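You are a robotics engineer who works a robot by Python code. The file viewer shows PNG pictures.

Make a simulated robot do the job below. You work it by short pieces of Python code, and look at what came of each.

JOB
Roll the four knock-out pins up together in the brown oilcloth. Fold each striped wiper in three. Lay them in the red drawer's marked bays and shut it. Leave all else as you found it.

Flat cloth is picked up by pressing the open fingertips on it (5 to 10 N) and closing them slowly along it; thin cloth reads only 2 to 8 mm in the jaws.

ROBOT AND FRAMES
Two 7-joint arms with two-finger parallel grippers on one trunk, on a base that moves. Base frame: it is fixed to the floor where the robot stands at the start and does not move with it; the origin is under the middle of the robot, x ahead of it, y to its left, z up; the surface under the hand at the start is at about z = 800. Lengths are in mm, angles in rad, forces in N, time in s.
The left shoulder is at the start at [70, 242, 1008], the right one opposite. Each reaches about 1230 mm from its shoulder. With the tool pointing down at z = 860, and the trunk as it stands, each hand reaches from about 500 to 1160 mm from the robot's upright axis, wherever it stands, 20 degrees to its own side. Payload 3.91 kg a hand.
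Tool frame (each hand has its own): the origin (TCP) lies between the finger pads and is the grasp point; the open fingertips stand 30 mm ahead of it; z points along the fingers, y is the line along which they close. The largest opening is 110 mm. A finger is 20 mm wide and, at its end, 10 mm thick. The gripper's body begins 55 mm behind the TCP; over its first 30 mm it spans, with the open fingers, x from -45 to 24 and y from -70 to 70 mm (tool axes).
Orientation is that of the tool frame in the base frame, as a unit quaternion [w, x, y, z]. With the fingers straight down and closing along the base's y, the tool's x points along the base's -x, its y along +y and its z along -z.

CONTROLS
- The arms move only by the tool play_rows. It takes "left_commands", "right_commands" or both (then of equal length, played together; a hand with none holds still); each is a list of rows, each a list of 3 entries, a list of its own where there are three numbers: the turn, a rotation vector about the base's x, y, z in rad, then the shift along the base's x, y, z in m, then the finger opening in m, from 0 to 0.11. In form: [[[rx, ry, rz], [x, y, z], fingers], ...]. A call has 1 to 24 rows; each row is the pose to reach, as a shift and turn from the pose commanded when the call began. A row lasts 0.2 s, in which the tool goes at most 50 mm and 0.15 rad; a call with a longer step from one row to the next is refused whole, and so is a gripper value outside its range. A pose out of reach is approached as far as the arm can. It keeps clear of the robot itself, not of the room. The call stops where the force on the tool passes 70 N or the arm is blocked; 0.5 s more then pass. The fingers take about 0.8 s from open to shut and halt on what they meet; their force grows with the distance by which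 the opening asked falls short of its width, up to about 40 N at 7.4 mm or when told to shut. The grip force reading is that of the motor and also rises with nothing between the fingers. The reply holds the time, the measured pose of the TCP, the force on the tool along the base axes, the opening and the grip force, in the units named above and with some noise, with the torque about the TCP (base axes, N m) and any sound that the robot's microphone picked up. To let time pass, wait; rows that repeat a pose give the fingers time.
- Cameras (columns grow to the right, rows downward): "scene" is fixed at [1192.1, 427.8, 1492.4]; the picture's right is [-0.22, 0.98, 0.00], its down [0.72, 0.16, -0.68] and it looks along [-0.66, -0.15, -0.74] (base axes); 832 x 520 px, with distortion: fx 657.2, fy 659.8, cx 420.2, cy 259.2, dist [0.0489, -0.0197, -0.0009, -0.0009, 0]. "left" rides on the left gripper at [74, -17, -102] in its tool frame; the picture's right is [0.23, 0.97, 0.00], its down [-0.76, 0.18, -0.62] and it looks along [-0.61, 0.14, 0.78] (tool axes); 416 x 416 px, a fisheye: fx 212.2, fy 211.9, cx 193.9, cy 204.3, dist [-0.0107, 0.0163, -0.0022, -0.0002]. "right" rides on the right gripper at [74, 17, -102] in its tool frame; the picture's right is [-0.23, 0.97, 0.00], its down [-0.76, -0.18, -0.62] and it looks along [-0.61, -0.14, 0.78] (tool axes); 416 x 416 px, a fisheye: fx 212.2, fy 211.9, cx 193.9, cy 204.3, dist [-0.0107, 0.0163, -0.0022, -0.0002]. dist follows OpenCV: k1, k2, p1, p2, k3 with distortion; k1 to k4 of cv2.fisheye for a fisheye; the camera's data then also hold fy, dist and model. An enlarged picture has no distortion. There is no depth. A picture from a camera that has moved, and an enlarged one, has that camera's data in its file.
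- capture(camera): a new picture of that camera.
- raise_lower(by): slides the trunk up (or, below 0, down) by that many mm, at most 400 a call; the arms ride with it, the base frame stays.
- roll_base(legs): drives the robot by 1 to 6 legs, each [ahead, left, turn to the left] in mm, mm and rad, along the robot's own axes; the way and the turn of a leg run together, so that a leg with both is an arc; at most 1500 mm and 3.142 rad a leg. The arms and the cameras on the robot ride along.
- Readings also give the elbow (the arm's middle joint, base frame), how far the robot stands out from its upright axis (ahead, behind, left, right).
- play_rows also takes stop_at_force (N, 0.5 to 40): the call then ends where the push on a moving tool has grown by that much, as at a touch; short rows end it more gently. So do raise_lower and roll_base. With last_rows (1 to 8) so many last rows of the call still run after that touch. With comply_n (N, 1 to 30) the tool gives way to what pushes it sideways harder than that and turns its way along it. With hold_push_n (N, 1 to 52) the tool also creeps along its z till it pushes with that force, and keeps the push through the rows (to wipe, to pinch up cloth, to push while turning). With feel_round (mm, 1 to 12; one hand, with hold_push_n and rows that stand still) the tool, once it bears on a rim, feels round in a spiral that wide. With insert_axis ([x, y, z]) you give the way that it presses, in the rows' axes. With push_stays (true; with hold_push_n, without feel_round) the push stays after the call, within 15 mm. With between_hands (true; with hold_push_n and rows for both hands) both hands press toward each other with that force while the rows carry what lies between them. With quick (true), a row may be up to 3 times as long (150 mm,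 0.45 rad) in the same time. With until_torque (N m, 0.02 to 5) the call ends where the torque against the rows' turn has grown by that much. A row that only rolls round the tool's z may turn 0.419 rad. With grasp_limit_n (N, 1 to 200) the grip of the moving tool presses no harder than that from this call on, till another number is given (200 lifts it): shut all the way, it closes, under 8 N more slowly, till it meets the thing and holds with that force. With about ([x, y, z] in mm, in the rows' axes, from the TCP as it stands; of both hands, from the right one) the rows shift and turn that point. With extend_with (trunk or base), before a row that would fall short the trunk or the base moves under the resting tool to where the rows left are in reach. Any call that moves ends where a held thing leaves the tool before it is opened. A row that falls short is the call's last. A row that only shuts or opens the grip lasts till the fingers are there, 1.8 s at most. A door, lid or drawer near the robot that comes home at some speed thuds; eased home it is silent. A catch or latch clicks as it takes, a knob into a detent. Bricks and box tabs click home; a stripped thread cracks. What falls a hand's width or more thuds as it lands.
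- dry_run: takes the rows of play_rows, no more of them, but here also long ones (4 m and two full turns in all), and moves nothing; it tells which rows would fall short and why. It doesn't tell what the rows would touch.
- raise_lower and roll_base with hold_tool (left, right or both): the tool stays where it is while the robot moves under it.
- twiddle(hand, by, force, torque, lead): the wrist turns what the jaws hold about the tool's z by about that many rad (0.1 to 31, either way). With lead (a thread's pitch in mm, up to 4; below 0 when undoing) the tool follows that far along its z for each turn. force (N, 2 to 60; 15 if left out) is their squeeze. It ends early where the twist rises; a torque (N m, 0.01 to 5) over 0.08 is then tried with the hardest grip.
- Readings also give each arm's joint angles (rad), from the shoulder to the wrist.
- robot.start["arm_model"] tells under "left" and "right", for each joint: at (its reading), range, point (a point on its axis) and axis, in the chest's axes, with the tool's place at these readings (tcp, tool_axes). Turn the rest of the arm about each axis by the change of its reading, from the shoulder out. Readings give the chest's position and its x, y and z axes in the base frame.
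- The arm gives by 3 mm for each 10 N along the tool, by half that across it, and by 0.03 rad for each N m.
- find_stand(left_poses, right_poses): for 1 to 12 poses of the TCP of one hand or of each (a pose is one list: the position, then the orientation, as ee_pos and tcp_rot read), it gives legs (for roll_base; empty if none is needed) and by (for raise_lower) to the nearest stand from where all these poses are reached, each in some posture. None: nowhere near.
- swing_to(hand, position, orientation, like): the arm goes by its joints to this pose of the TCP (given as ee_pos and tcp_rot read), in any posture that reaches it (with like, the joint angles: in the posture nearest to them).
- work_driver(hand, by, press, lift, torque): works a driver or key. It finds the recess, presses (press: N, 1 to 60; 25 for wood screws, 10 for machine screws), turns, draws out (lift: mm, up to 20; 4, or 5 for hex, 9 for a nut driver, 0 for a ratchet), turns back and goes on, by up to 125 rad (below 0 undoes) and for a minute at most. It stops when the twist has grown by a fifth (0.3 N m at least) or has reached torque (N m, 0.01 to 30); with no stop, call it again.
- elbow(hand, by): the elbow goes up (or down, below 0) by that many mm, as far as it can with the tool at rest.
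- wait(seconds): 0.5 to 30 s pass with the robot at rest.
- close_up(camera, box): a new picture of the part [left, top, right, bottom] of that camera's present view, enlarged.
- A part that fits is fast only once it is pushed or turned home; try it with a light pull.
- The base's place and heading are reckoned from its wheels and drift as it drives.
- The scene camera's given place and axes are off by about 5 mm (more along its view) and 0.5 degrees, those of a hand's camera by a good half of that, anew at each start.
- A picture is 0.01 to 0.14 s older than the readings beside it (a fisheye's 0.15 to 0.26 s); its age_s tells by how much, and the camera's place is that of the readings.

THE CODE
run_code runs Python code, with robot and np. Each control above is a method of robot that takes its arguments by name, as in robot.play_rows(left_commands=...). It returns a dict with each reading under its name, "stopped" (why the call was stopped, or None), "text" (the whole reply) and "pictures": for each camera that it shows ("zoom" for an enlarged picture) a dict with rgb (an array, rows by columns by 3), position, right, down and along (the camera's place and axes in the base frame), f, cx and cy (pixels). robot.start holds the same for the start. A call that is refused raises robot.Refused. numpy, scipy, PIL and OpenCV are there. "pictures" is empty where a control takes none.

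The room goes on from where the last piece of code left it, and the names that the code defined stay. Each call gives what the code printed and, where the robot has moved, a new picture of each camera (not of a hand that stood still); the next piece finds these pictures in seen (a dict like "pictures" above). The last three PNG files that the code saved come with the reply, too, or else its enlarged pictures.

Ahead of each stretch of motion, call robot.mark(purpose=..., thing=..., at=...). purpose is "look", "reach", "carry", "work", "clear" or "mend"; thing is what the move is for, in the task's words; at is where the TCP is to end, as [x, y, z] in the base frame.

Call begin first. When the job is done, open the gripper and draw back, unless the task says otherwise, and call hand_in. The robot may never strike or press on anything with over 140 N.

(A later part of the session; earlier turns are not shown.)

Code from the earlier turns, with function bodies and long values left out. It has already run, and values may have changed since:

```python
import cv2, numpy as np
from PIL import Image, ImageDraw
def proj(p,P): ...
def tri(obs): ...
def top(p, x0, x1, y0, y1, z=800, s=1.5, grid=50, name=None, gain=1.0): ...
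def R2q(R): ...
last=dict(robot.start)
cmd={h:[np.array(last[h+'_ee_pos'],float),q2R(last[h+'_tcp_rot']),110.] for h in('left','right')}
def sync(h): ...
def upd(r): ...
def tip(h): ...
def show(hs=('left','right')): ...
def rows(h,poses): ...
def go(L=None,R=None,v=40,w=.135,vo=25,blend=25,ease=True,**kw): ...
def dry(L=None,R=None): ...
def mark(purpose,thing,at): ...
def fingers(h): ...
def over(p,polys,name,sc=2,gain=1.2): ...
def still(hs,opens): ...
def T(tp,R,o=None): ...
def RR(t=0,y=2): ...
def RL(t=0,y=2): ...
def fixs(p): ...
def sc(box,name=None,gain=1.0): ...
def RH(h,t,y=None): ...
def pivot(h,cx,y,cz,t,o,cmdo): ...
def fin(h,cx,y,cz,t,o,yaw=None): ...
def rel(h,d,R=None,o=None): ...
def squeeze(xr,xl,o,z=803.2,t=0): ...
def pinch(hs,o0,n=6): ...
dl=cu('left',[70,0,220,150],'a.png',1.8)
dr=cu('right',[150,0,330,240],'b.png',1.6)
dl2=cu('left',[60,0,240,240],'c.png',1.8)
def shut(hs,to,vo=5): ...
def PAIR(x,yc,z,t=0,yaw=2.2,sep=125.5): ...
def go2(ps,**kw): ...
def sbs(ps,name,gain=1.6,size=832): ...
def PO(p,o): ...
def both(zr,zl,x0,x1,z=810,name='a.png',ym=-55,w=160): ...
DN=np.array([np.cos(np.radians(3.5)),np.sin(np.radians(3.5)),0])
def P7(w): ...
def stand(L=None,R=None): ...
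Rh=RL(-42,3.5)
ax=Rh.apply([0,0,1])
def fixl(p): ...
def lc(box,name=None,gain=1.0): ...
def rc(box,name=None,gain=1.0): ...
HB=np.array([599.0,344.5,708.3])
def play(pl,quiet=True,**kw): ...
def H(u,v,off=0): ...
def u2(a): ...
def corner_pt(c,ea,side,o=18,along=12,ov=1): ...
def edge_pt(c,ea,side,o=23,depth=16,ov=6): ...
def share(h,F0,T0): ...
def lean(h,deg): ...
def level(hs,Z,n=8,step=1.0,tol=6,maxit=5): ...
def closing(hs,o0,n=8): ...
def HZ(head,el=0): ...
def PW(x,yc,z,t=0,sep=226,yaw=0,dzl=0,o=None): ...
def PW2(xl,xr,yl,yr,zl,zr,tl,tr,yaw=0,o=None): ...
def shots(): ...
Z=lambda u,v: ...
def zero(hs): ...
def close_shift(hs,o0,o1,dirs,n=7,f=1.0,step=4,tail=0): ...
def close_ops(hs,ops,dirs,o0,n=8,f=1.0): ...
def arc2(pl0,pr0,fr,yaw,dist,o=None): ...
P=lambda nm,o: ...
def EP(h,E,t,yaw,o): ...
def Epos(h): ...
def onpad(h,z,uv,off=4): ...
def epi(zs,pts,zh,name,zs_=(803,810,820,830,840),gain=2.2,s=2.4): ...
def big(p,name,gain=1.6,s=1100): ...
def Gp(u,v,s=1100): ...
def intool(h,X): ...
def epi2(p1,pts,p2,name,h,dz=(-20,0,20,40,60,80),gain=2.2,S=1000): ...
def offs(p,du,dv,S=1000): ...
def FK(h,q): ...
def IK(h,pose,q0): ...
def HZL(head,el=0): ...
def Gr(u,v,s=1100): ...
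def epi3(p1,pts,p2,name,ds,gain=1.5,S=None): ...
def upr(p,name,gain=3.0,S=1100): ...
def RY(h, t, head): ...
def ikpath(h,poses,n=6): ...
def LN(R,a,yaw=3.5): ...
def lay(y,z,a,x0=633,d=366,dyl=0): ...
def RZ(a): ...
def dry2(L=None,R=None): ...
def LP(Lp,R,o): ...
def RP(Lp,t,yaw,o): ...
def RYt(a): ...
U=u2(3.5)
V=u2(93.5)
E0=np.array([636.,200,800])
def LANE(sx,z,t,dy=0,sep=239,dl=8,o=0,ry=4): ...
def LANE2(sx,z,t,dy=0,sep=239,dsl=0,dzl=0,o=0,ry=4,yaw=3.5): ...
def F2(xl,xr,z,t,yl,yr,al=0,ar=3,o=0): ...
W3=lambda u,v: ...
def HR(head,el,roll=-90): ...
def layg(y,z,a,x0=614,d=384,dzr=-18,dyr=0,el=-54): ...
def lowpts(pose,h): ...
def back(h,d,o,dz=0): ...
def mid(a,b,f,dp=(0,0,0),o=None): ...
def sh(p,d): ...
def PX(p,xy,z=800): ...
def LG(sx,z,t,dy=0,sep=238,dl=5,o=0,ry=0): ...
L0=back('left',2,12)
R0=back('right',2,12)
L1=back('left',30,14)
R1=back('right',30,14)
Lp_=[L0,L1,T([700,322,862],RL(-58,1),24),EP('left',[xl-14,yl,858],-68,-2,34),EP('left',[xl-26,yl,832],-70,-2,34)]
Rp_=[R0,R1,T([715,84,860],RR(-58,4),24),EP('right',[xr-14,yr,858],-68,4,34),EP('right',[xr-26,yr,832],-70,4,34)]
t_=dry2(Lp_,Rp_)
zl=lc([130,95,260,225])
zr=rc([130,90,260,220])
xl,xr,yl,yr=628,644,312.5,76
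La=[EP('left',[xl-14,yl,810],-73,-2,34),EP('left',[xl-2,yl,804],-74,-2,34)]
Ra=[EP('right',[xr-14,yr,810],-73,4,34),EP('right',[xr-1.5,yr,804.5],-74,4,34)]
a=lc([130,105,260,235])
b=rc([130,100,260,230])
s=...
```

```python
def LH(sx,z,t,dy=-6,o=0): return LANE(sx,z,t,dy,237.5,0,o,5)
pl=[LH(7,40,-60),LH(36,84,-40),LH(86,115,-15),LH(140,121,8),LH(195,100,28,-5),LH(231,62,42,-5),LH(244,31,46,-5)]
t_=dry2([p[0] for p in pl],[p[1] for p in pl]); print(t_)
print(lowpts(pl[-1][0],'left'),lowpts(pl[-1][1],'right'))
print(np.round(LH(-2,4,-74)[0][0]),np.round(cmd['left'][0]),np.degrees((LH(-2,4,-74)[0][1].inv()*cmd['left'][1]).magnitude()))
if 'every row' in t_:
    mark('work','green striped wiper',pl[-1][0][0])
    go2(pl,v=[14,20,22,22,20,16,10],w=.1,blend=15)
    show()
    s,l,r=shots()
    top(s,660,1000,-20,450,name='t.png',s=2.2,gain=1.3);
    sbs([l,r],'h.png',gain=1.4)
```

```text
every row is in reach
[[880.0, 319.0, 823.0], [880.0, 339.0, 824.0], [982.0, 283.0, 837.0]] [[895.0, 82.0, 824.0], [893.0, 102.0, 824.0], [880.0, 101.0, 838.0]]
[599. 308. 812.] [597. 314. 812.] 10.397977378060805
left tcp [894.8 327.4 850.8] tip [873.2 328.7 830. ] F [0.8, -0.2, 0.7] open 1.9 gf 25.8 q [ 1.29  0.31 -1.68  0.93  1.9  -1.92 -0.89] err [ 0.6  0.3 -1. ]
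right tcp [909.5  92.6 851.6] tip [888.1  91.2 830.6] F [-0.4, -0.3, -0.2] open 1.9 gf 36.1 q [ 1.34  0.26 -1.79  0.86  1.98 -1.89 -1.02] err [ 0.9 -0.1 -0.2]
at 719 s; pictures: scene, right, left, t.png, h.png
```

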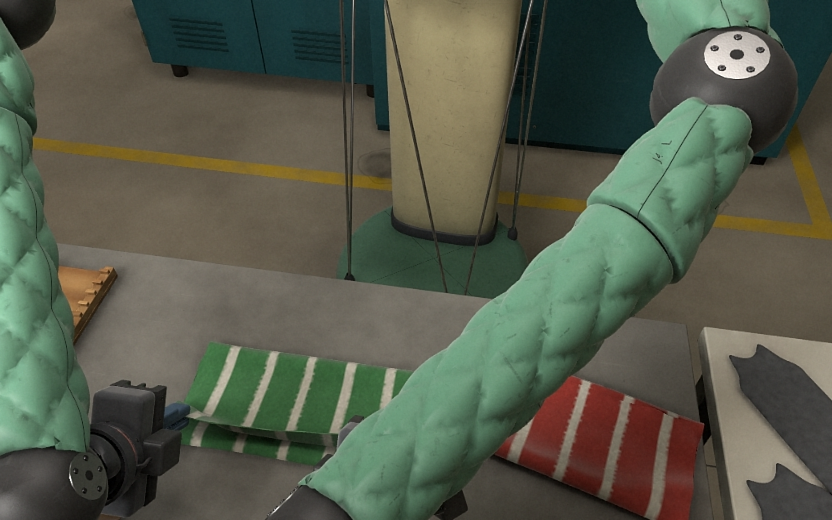

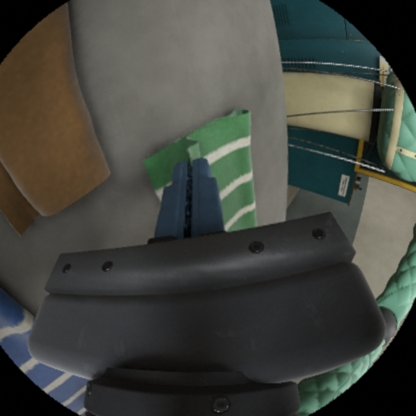

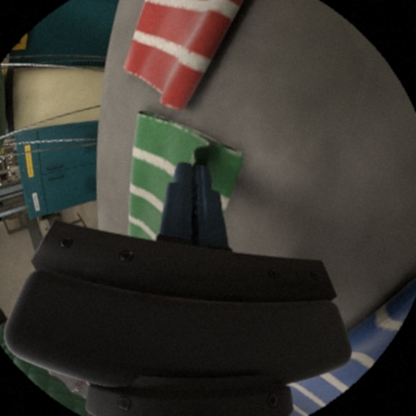

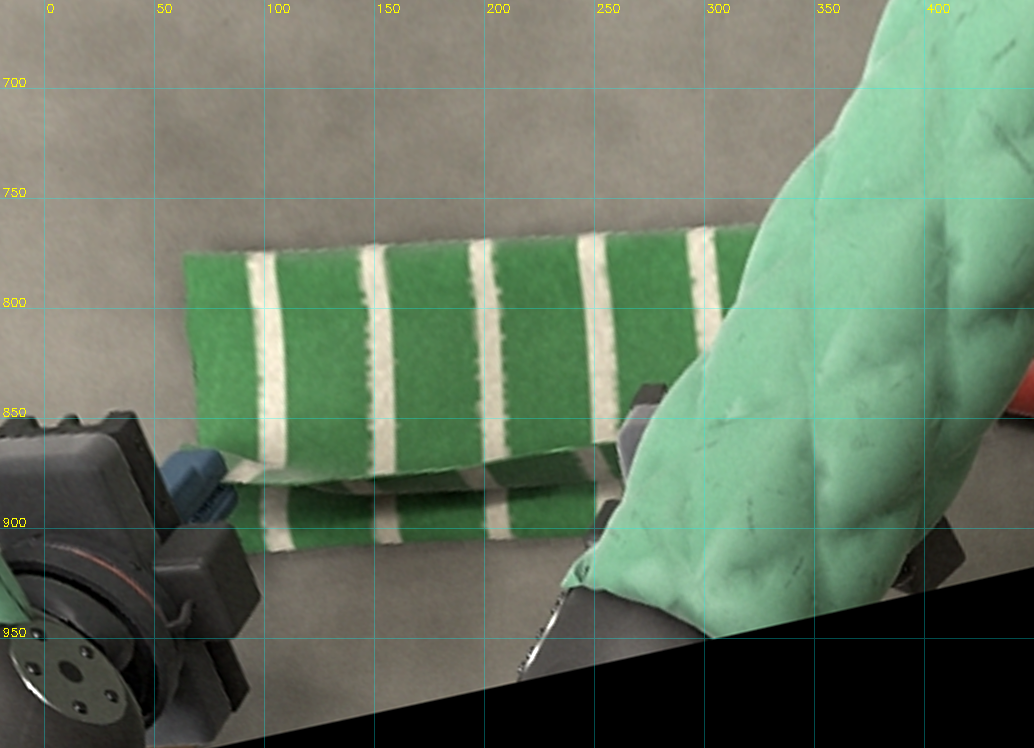

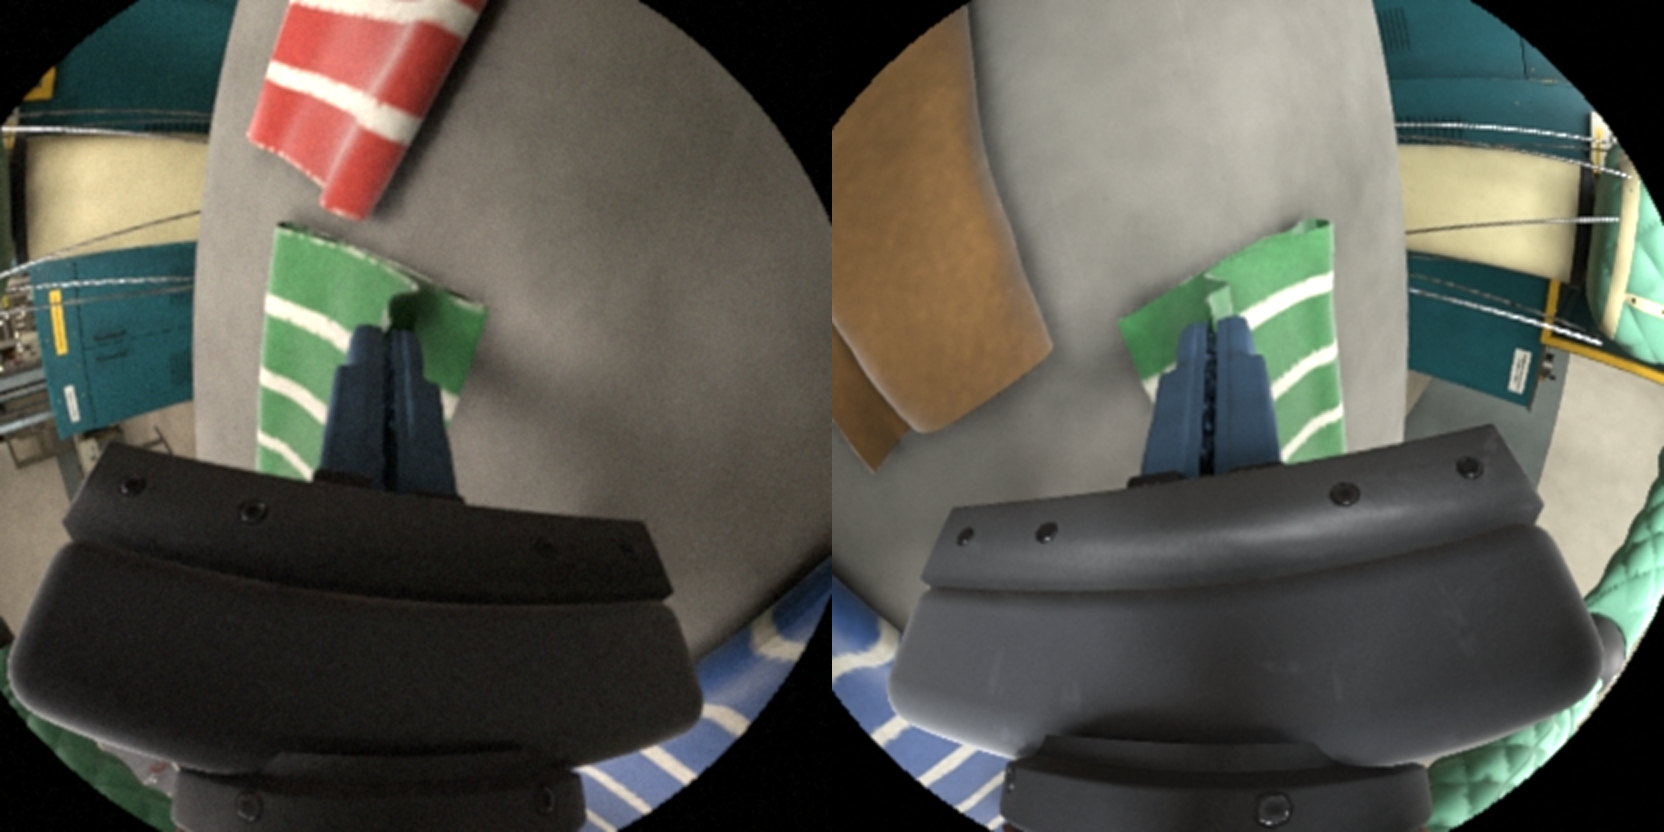

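```python
a=LH(248,29,46,-5); b=LH(250,30,46,-5,12); 
def bk(p,d,o,dp=(0,0,0)): return (p[0]-p[1].apply([0,0,d])+np.array(dp,float),p[1],o)
c=(bk(b[0],26,14,(4,0,0)),bk(b[1],26,14,(4,0,0)))
d=(T([885,345,895],RL(15,3.5),20),T([905,80,895],RR(15,3.5),20))
t_=dry2([p[0] for p in (a,b,c,d)],[p[1] for p in (a,b,c,d)]); print(t_)
mark('clear','green striped wiper',d[0][0])
go2([a,b,c,d],v=[6,10,14,25],vo=5,blend=3)
show()
s,l,r=shots()
top(s,660,1000,-20,450,name='t.png',s=2.2,gain=1.3);
sbs([l,r],'h.png',gain=1.4)
import os,glob
print(os.getcwd(),len(os.listdir('.')),sorted(os.listdir('.'))[:60]); print(last['trunk travel left (down, up)'],last['stands out'])
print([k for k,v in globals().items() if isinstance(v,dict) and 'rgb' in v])
```

```text
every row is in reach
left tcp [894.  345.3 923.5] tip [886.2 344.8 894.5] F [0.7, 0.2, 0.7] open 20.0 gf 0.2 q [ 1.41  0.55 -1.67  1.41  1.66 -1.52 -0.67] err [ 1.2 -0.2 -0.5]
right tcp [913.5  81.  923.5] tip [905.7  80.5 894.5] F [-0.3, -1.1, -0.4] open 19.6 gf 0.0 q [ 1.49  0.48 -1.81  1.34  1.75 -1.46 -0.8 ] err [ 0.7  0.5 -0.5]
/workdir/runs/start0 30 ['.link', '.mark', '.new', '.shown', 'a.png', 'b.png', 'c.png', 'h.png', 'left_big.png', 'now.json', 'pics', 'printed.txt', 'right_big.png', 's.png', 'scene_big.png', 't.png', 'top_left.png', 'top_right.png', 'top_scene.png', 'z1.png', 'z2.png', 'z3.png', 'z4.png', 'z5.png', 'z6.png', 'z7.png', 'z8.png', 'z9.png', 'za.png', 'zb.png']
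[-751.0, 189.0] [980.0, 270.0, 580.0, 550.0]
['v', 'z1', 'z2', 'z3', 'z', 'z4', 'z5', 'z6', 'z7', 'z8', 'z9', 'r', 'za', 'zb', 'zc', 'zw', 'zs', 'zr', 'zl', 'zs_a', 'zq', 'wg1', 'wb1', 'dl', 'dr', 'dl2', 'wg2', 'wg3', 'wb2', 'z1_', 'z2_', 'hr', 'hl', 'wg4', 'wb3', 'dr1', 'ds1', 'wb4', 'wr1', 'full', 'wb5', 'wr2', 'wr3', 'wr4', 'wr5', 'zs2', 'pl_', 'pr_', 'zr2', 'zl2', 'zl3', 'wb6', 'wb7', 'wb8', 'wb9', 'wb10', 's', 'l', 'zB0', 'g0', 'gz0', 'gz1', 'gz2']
at 723 s; pictures: scene, right, left, t.png, h.png
```

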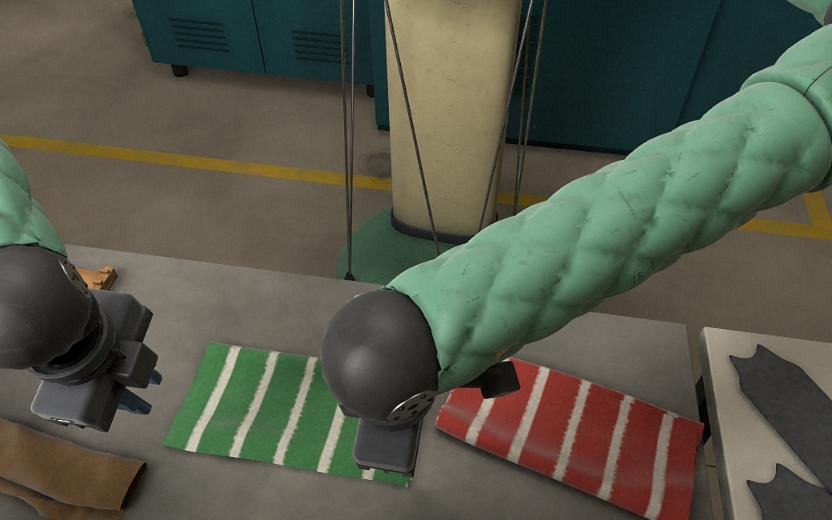

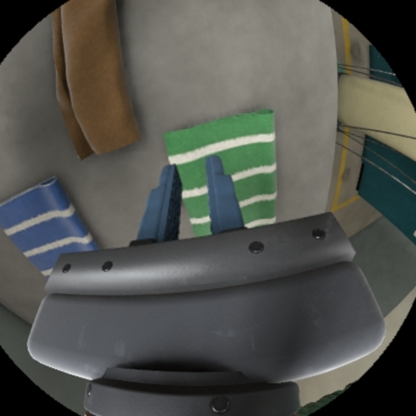

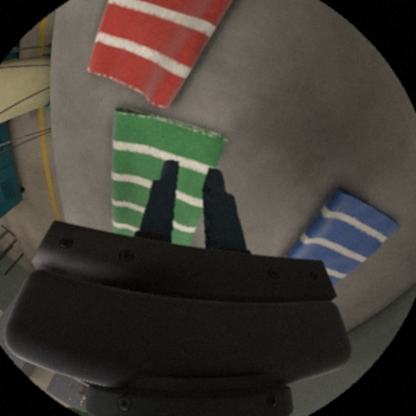

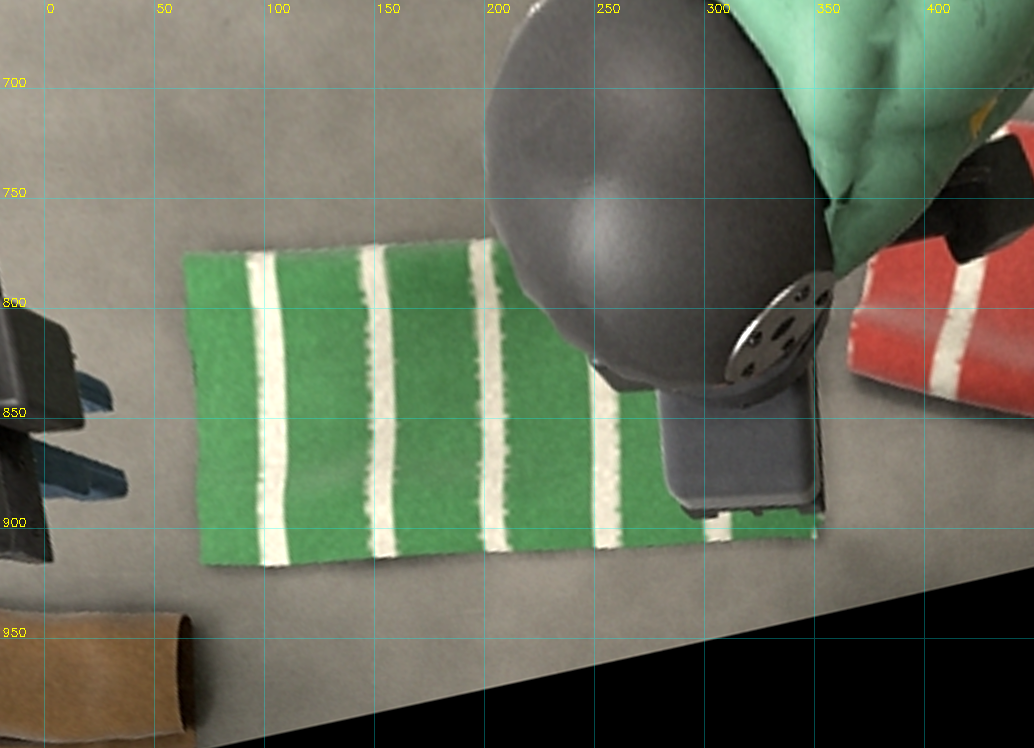

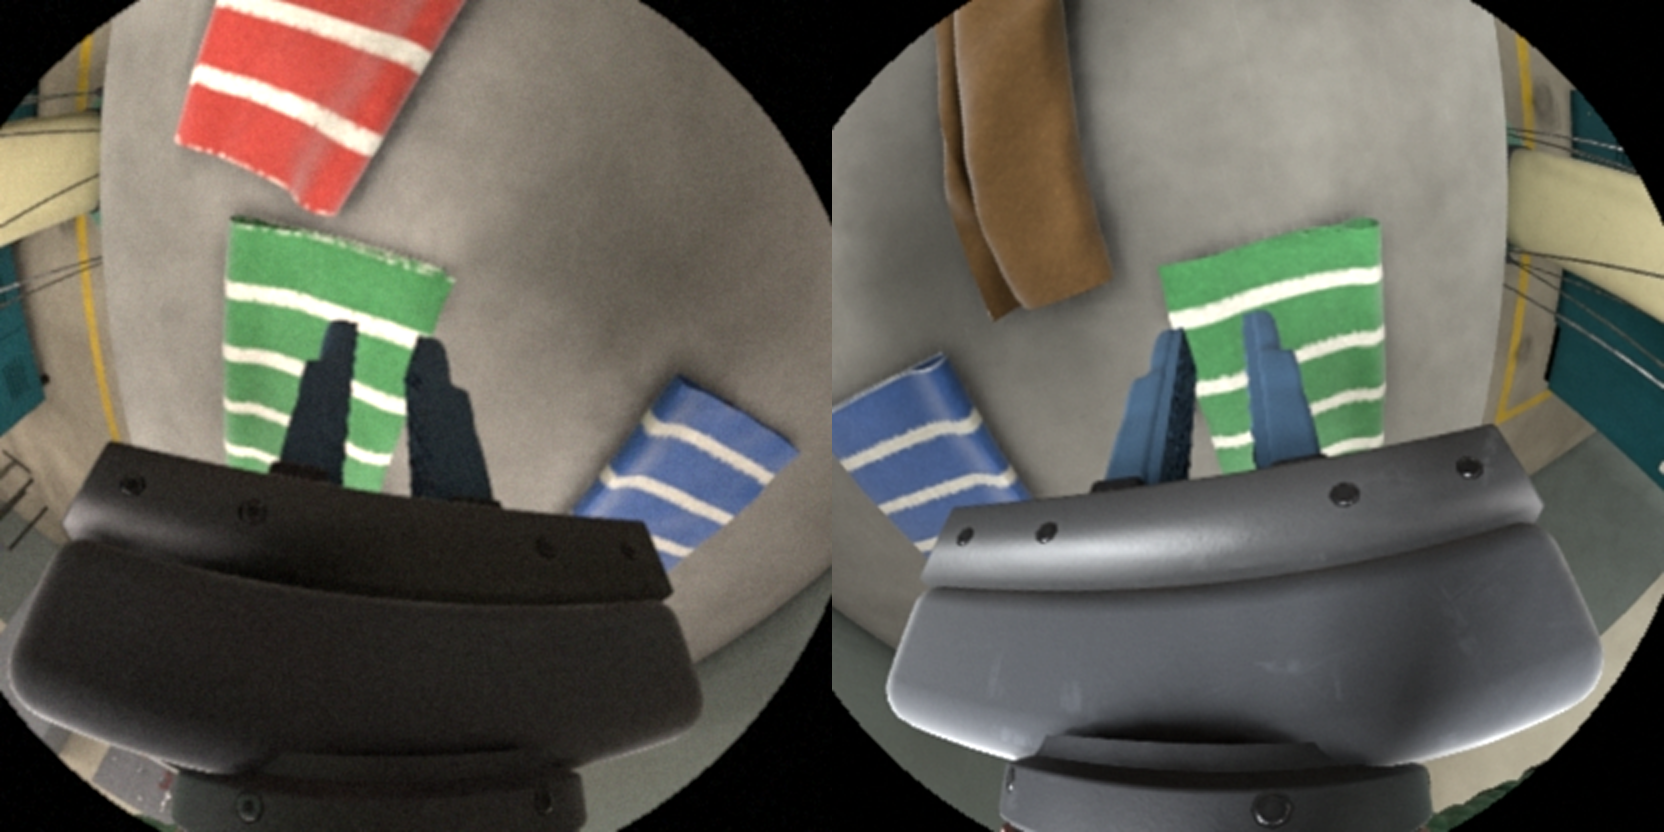

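```python
for k in ['dl','dr','dl2','dr1','ds1']:
    p=globals()[k]; print(k,p['rgb'].shape,np.round(p['position']),np.round(p['along'],2))
print(len(os.listdir('pics')),sorted(os.listdir('pics'))[:10])
sbs([dl,dr,dl2],'a.png',1.6,560)
```

```text
dl (416, 416, 3) [569. 265. 920.] [ 0.54 -0.58 -0.61]
dr (416, 416, 3) [585. -54. 922.] [ 0.48  0.63 -0.61]
dl2 (416, 416, 3) [569. 265. 920.] [ 0.54 -0.58 -0.61]
dr1 (416, 416, 3) [ 671.  -21. 1214.] [ 0.21  0.59 -0.78]
ds1 (518, 832, 3) [1192.  428. 1492.] [-0.66 -0.15 -0.74]
2272 ['000_left.json', '000_left.png', '000_right.json', '000_right.png', '000_scene.json', '000_scene.png', '001_left.json', '001_left.png', '001_right.json', '001_right.png']
at 723 s; pictures: a.png
```

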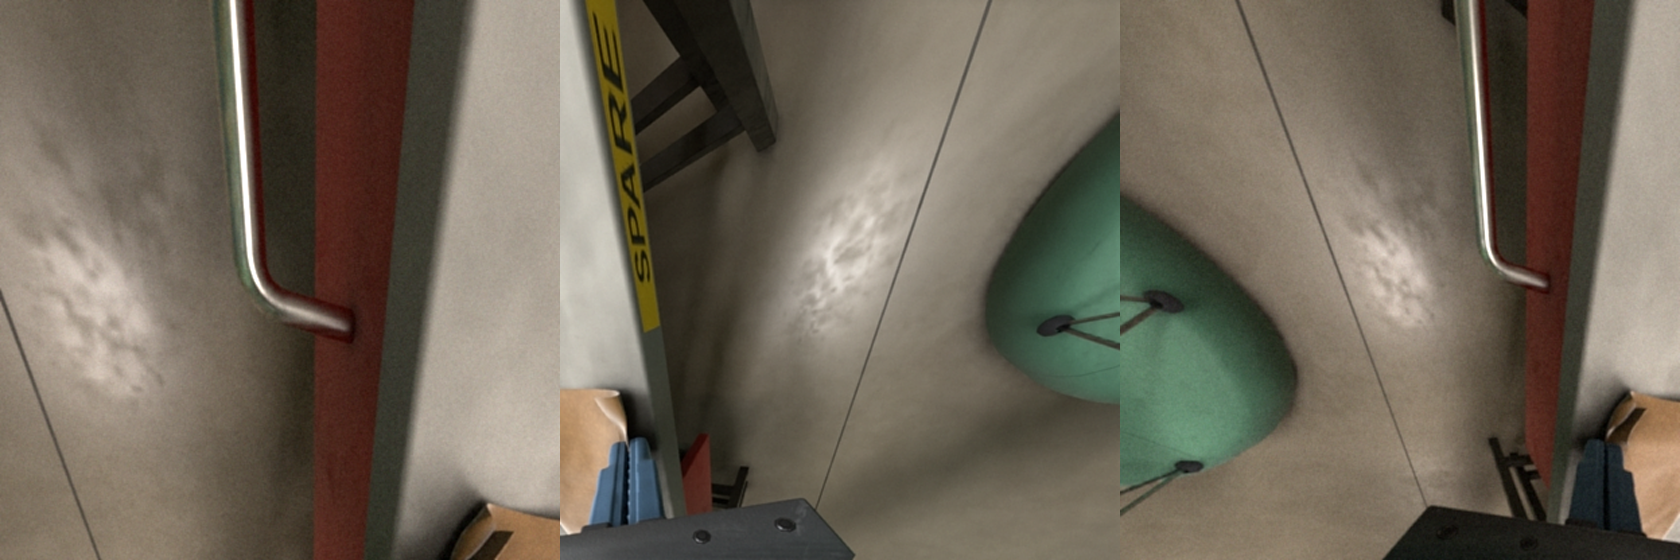

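```python
import json
fs=sorted(glob.glob('pics/*.json'),key=lambda f:int(os.path.basename(f).split('_')[0]))
print(open(fs[1]).read()[:600])
hit=[]
for f in fs:
    j=json.load(open(f)); p=j.get('position')
    if p and p[0]<400 and p[2]<900: hit.append((f,np.round(p),np.round(j['along'],2)))
for h in hit: print(h)
```

```text
{"position": [1192.1, 427.8, 1492.4], "right": [-0.2203, 0.9754, 0.0], "down": [0.7195, 0.1625, -0.6752], "along": [-0.6586, -0.1487, -0.7376], "f": 657.2, "cx": 420.2, "cy": 259.2, "fy": 659.8, "dist": [0.0489, -0.0197, -0.0009, -0.0009, 0], "model": "radial", "age_s": 0.102}
('pics/270_left.json', array([262., 398., 783.]), array([ 0.67, -0.57, -0.48]))
('pics/273_left.json', array([152., 391., 783.]), array([ 0.67, -0.57, -0.48]))
('pics/276_left.json', array([152., 391., 784.]), array([ 0.66, -0.57, -0.48]))
at 723 s; pictures: none, as the robot has not moved
```

```python
def ld(n):
    f=glob.glob('pics/%03d_*.json'%n)[0]; j=json.load(open(f)); j['rgb']=np.array(Image.open(f[:-4]+'png').convert('RGB')); j['name']=f; return j
for n in range(268,284): 
    p=ld(n); print(p['name'],np.round(p['position']),np.round(p['along'],2))
P_=[ld(n) for n in range(271,278)]
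sbs([p for p in P_ if 'scene' in p['name']][-1:],'a.png',1.6,900)
sbs([ld(276)],'b.png',2.2,1000)
```

```text
Traceback (most recent call last):
  File "code291", line 4, in <module>
    p=ld(n); print(p['name'],np.round(p['position']),np.round(p['along'],2))
  File "code291", line 2, in ld
    f=glob.glob('pics/%03d_*.json'%n)[0]; j=json.load(open(f)); j['rgb']=np.array(Image.open(f[:-4]+'png').convert('RGB')); j['name']=f; return j
      ~~~~~~~~~~~~~~~~~~~~~~~~~~~~~~~^^^
IndexError: list index out of range
at 723 s; pictures: none, as the robot has not moved
```

```python
P_=[]
for n in range(268,284):
    try: p=ld(n); P_.append(p); print(p['name'],np.round(p['position']),np.round(p['along'],2))
    except IndexError: pass
sbs([p for p in P_ if 'scene' in p['name'] and int(p['name'][5:8])<=277][-1:],'a.png',1.6,900)
sbs([ld(276)],'b.png',2.2,1000)
```

```text
pics/269_zoom.json [1192.  428. 1492.] [-0.66 -0.15 -0.74]
pics/270_scene.json [1192.  428. 1492.] [-0.66 -0.15 -0.74]
pics/272_zoom.json [1192.  428. 1492.] [-0.66 -0.15 -0.74]
pics/273_left.json [152. 391. 783.] [ 0.67 -0.57 -0.48]
pics/275_zoom.json [ 671.  -21. 1214.] [ 0.21  0.59 -0.78]
pics/276_left.json [152. 391. 784.] [ 0.66 -0.57 -0.48]
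pics/281_scene.json [1192.  428. 1492.] [-0.66 -0.15 -0.74]
pics/282_zoom.json [ 635.  540. 1164.] [ 0.53 -0.33 -0.78]
pics/283_zoom.json [ 670.  -21. 1214.] [ 0.21  0.59 -0.78]
at 723 s; pictures: a.png, b.png
```

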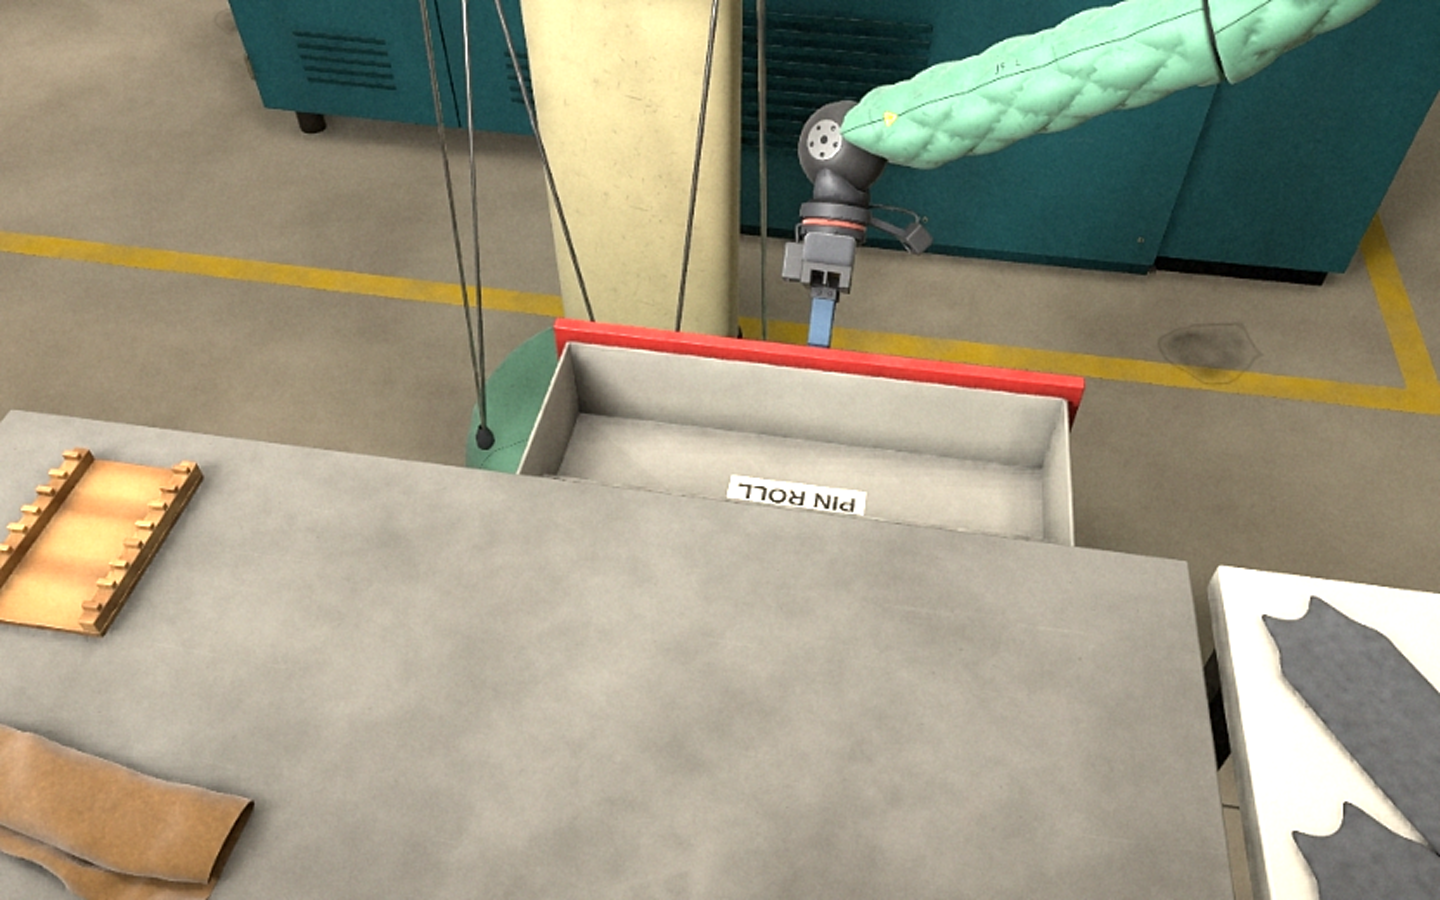

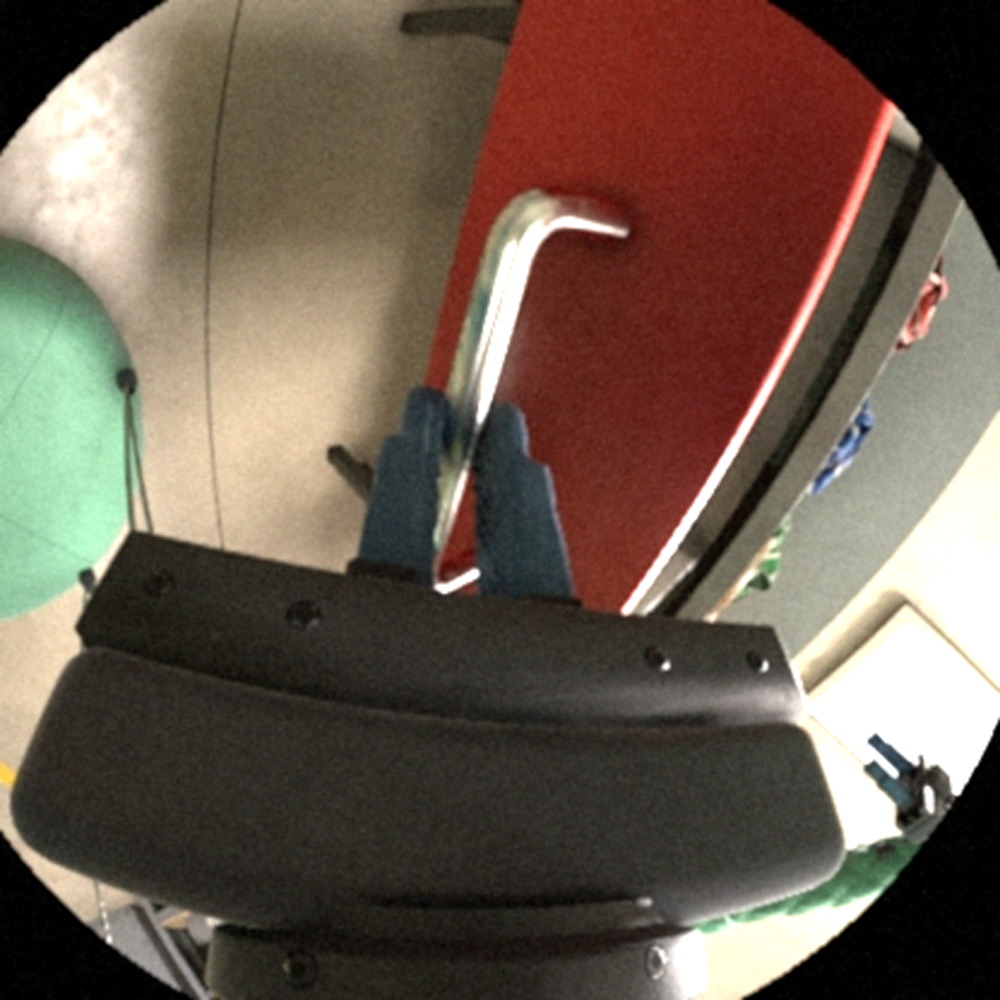

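```python
fl=[f for f in fs if 268<=int(os.path.basename(f).split('_')[0])<=279]; print(fl)
def ldf(f):
    j=json.load(open(f)); j['rgb']=np.array(Image.open(f[:-4]+'png').convert('RGB')); return j
sbs([ld(275)]+[ldf(f) for f in fl if 'right' in f][-1:],'a.png',1.8,800)
```

```text
['pics/269_zoom.json', 'pics/270_scene.json', 'pics/270_left.json', 'pics/270_right.json', 'pics/272_zoom.json', 'pics/273_left.json', 'pics/273_scene.json', 'pics/273_right.json', 'pics/275_zoom.json', 'pics/276_left.json', 'pics/276_right.json', 'pics/276_scene.json']
at 723 s; pictures: a.png
```

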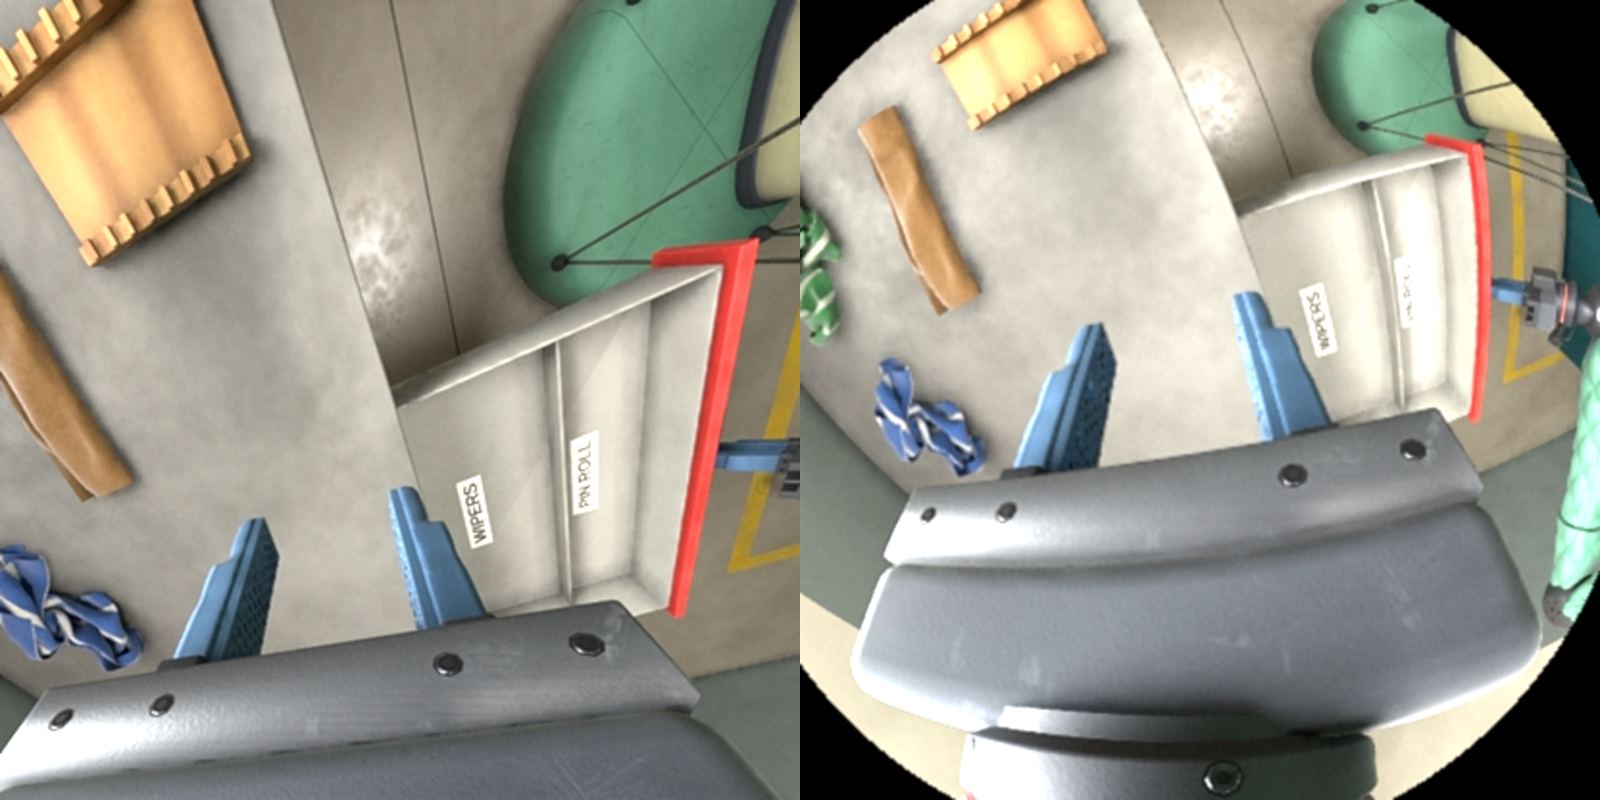

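```python
p=ld(275); im=top(p,250,700,30,650,z=645,s=1.8,gain=1.5,name='a.png')
q=ldf('pics/273_scene.json'); top(fixs(q),250,700,30,650,z=645,s=1.8,gain=1.3,name='b.png');
```

```text
at 723 s; pictures: a.png, b.png
```

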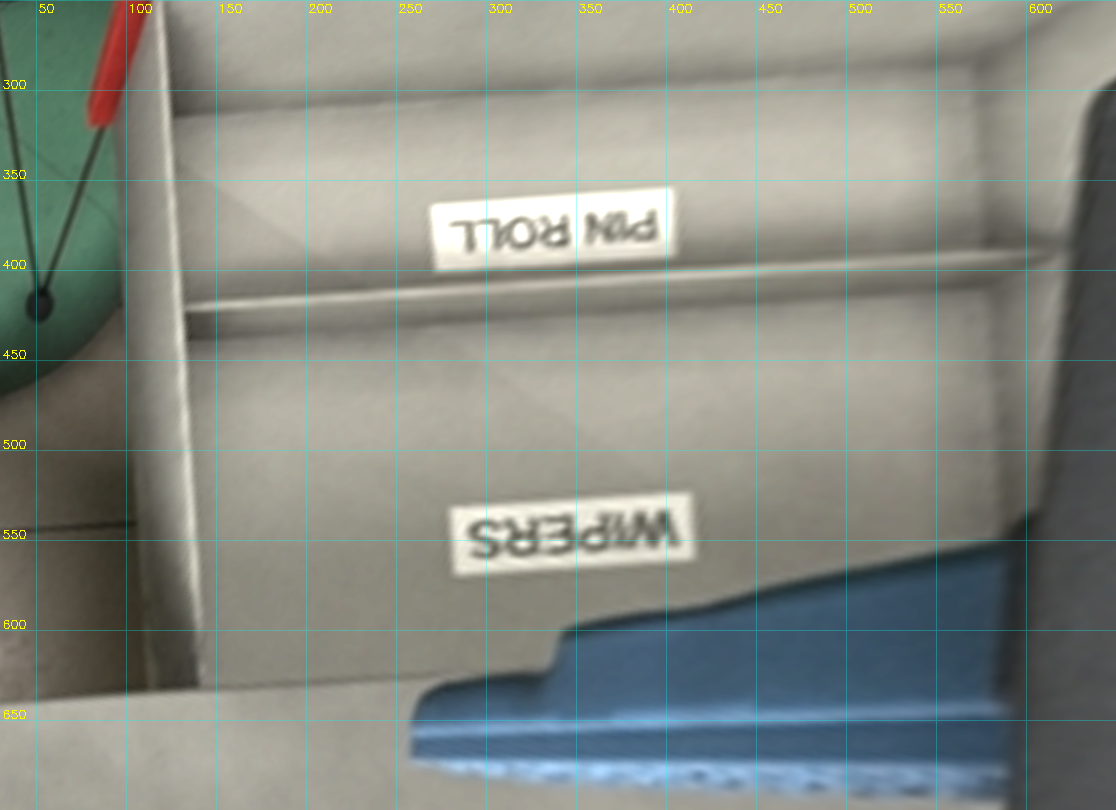

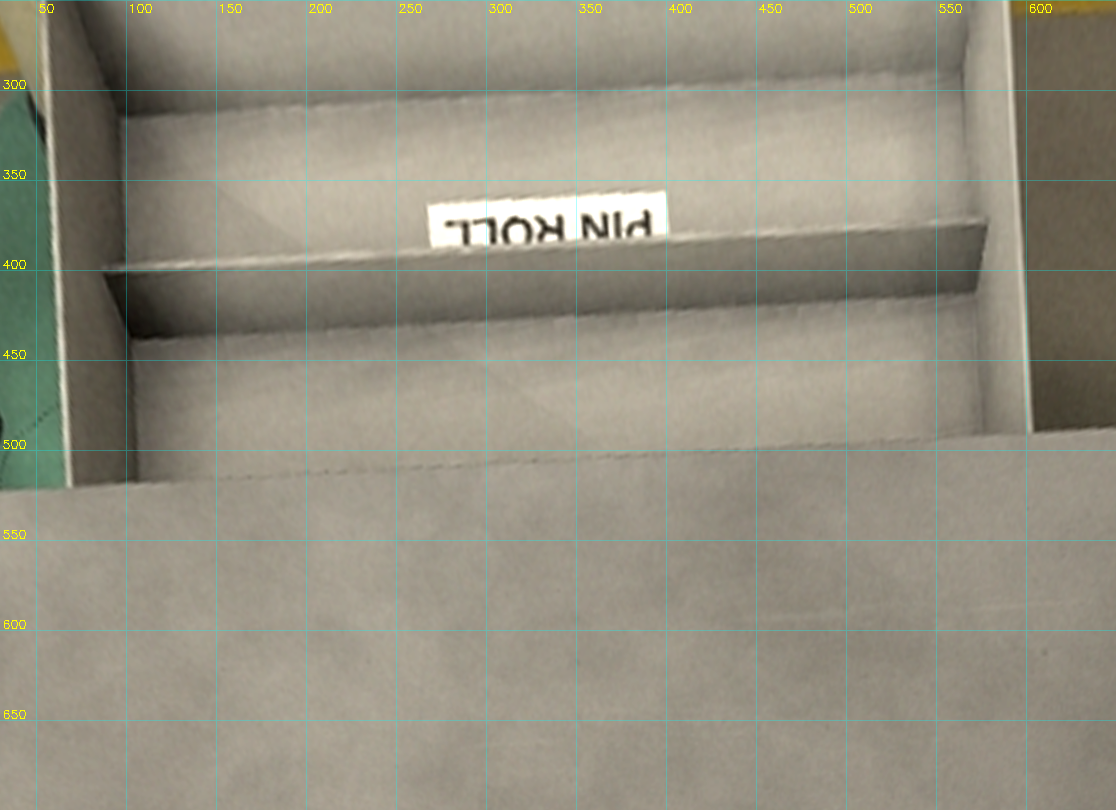

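```python
print(HB,DN,ax, np.round(Rh.apply([0,0,1]),3))
mark('reach','red drawer',HB)
r_=upd(robot.roll_base(legs=[[-70,-94,0]])); sync('left'); sync('right'); print(last['robot x, y, heading'],r_['stopped'])
show()
Lh=[T([680,325,885],RL(-20,3.5),28),T([585,341,835],RL(-40,3.5),32),T(HB-42*ax,Rh,32)]
print(dry2(Lh+[T(HB+13*ax,Rh,32),T(HB+13*ax-350*U,Rh,32)]))
ikpath('left',Lh+[T(HB+13*ax,Rh,32),T(HB+13*ax-350*U,Rh,32)])
```

```text
[599.  344.5 708.3] [0.998 0.061 0.   ] [ 0.668  0.041 -0.743] [ 0.668  0.041 -0.743]
[-23.3, 107.7, 0.0] None
left tcp [822.7 246.5 923.6] tip [814.9 246.  894.6] F [0.4, -0.1, 1.0] open 20.0 gf 0.0 q [ 1.4   0.55 -1.67  1.4   1.66 -1.52 -0.67] err [0. 0. 0.]
right tcp [841.3 -18.6 923.7] tip [833.6 -19.  894.7] F [-0.4, -0.5, -0.6] open 19.6 gf 0.1 q [ 1.49  0.48 -1.81  1.34  1.74 -1.46 -0.8 ] err [0. 0. 0.]
every row is in reach
[ 1.35  0.93 -1.75  2.07  0.93 -1.23 -0.21] elbow [ 394.  755. 1224.] err 0.0
[ 1.15  1.03 -1.84  2.3   0.23 -1.26  0.11] elbow [ 328.  789. 1172.] err 0.0
[ 1.02  0.98 -1.89  2.18  0.03 -1.21  0.21] elbow [ 326.  773. 1123.] err 0.0
[ 1.    0.93 -1.88  2.05  0.02 -1.13  0.22] elbow [ 342.  756. 1108.] err 0.0
[ 0.62  0.97 -2.11  2.4  -0.54 -1.58  0.41] elbow [ 225.  773. 1027.] err 0.0
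at 725 s; pictures: scene, right, left
```

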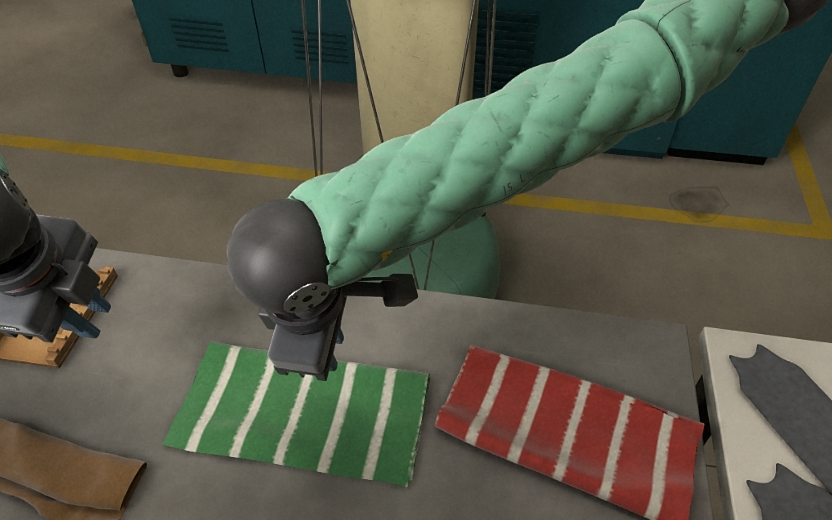

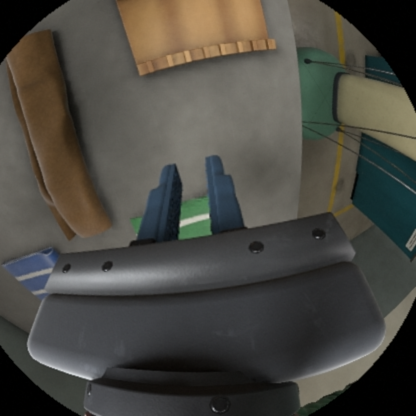

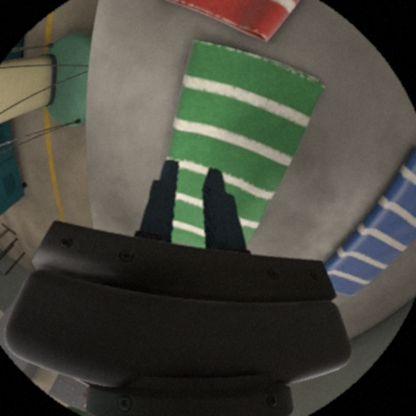

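```python
mark('reach','red drawer',T(HB+13*ax,Rh,32)[0])
go(L=Lh,v=[40,36,22],blend=25)
show(['left'])
s,l,r=shots()
im=np.clip(l['rgb']*1.6,0,255).astype(np.uint8); im=cv2.resize(im,(1040,1040),interpolation=cv2.INTER_CUBIC)
for d in np.linspace(-60,60,7):
    u,v=proj(l,HB+V*d)[0]; cv2.circle(im,(int((u+.5)*2.5),int((v+.5)*2.5)),3,(0,255,0),-1)
for y in np.linspace(-100,300,9):
    u,v=proj(l,E0+V*y)[0]; cv2.circle(im,(int((u+.5)*2.5),int((v+.5)*2.5)),3,(255,255,0),-1)
Image.fromarray(im).save('a.png')
print('tip in scene',proj(s,[tip('left')+cmd['left'][1].apply([0,16,0])])); sc([400,220,520,330],'b.png',1.4);
```

```text
left tcp [550.4 342.7 762.2] tip [570.4 343.9 739.9] F [0.2, 0.2, 0.6] open 31.8 gf 0.0 q [ 1.04  0.97 -1.92  2.19  0.03 -1.23  0.23] err [-0.5  1.1  0.4]
tip in scene [[453.981 288.94 ]]
at 729 s; pictures: scene, left, a.png, b.png
```

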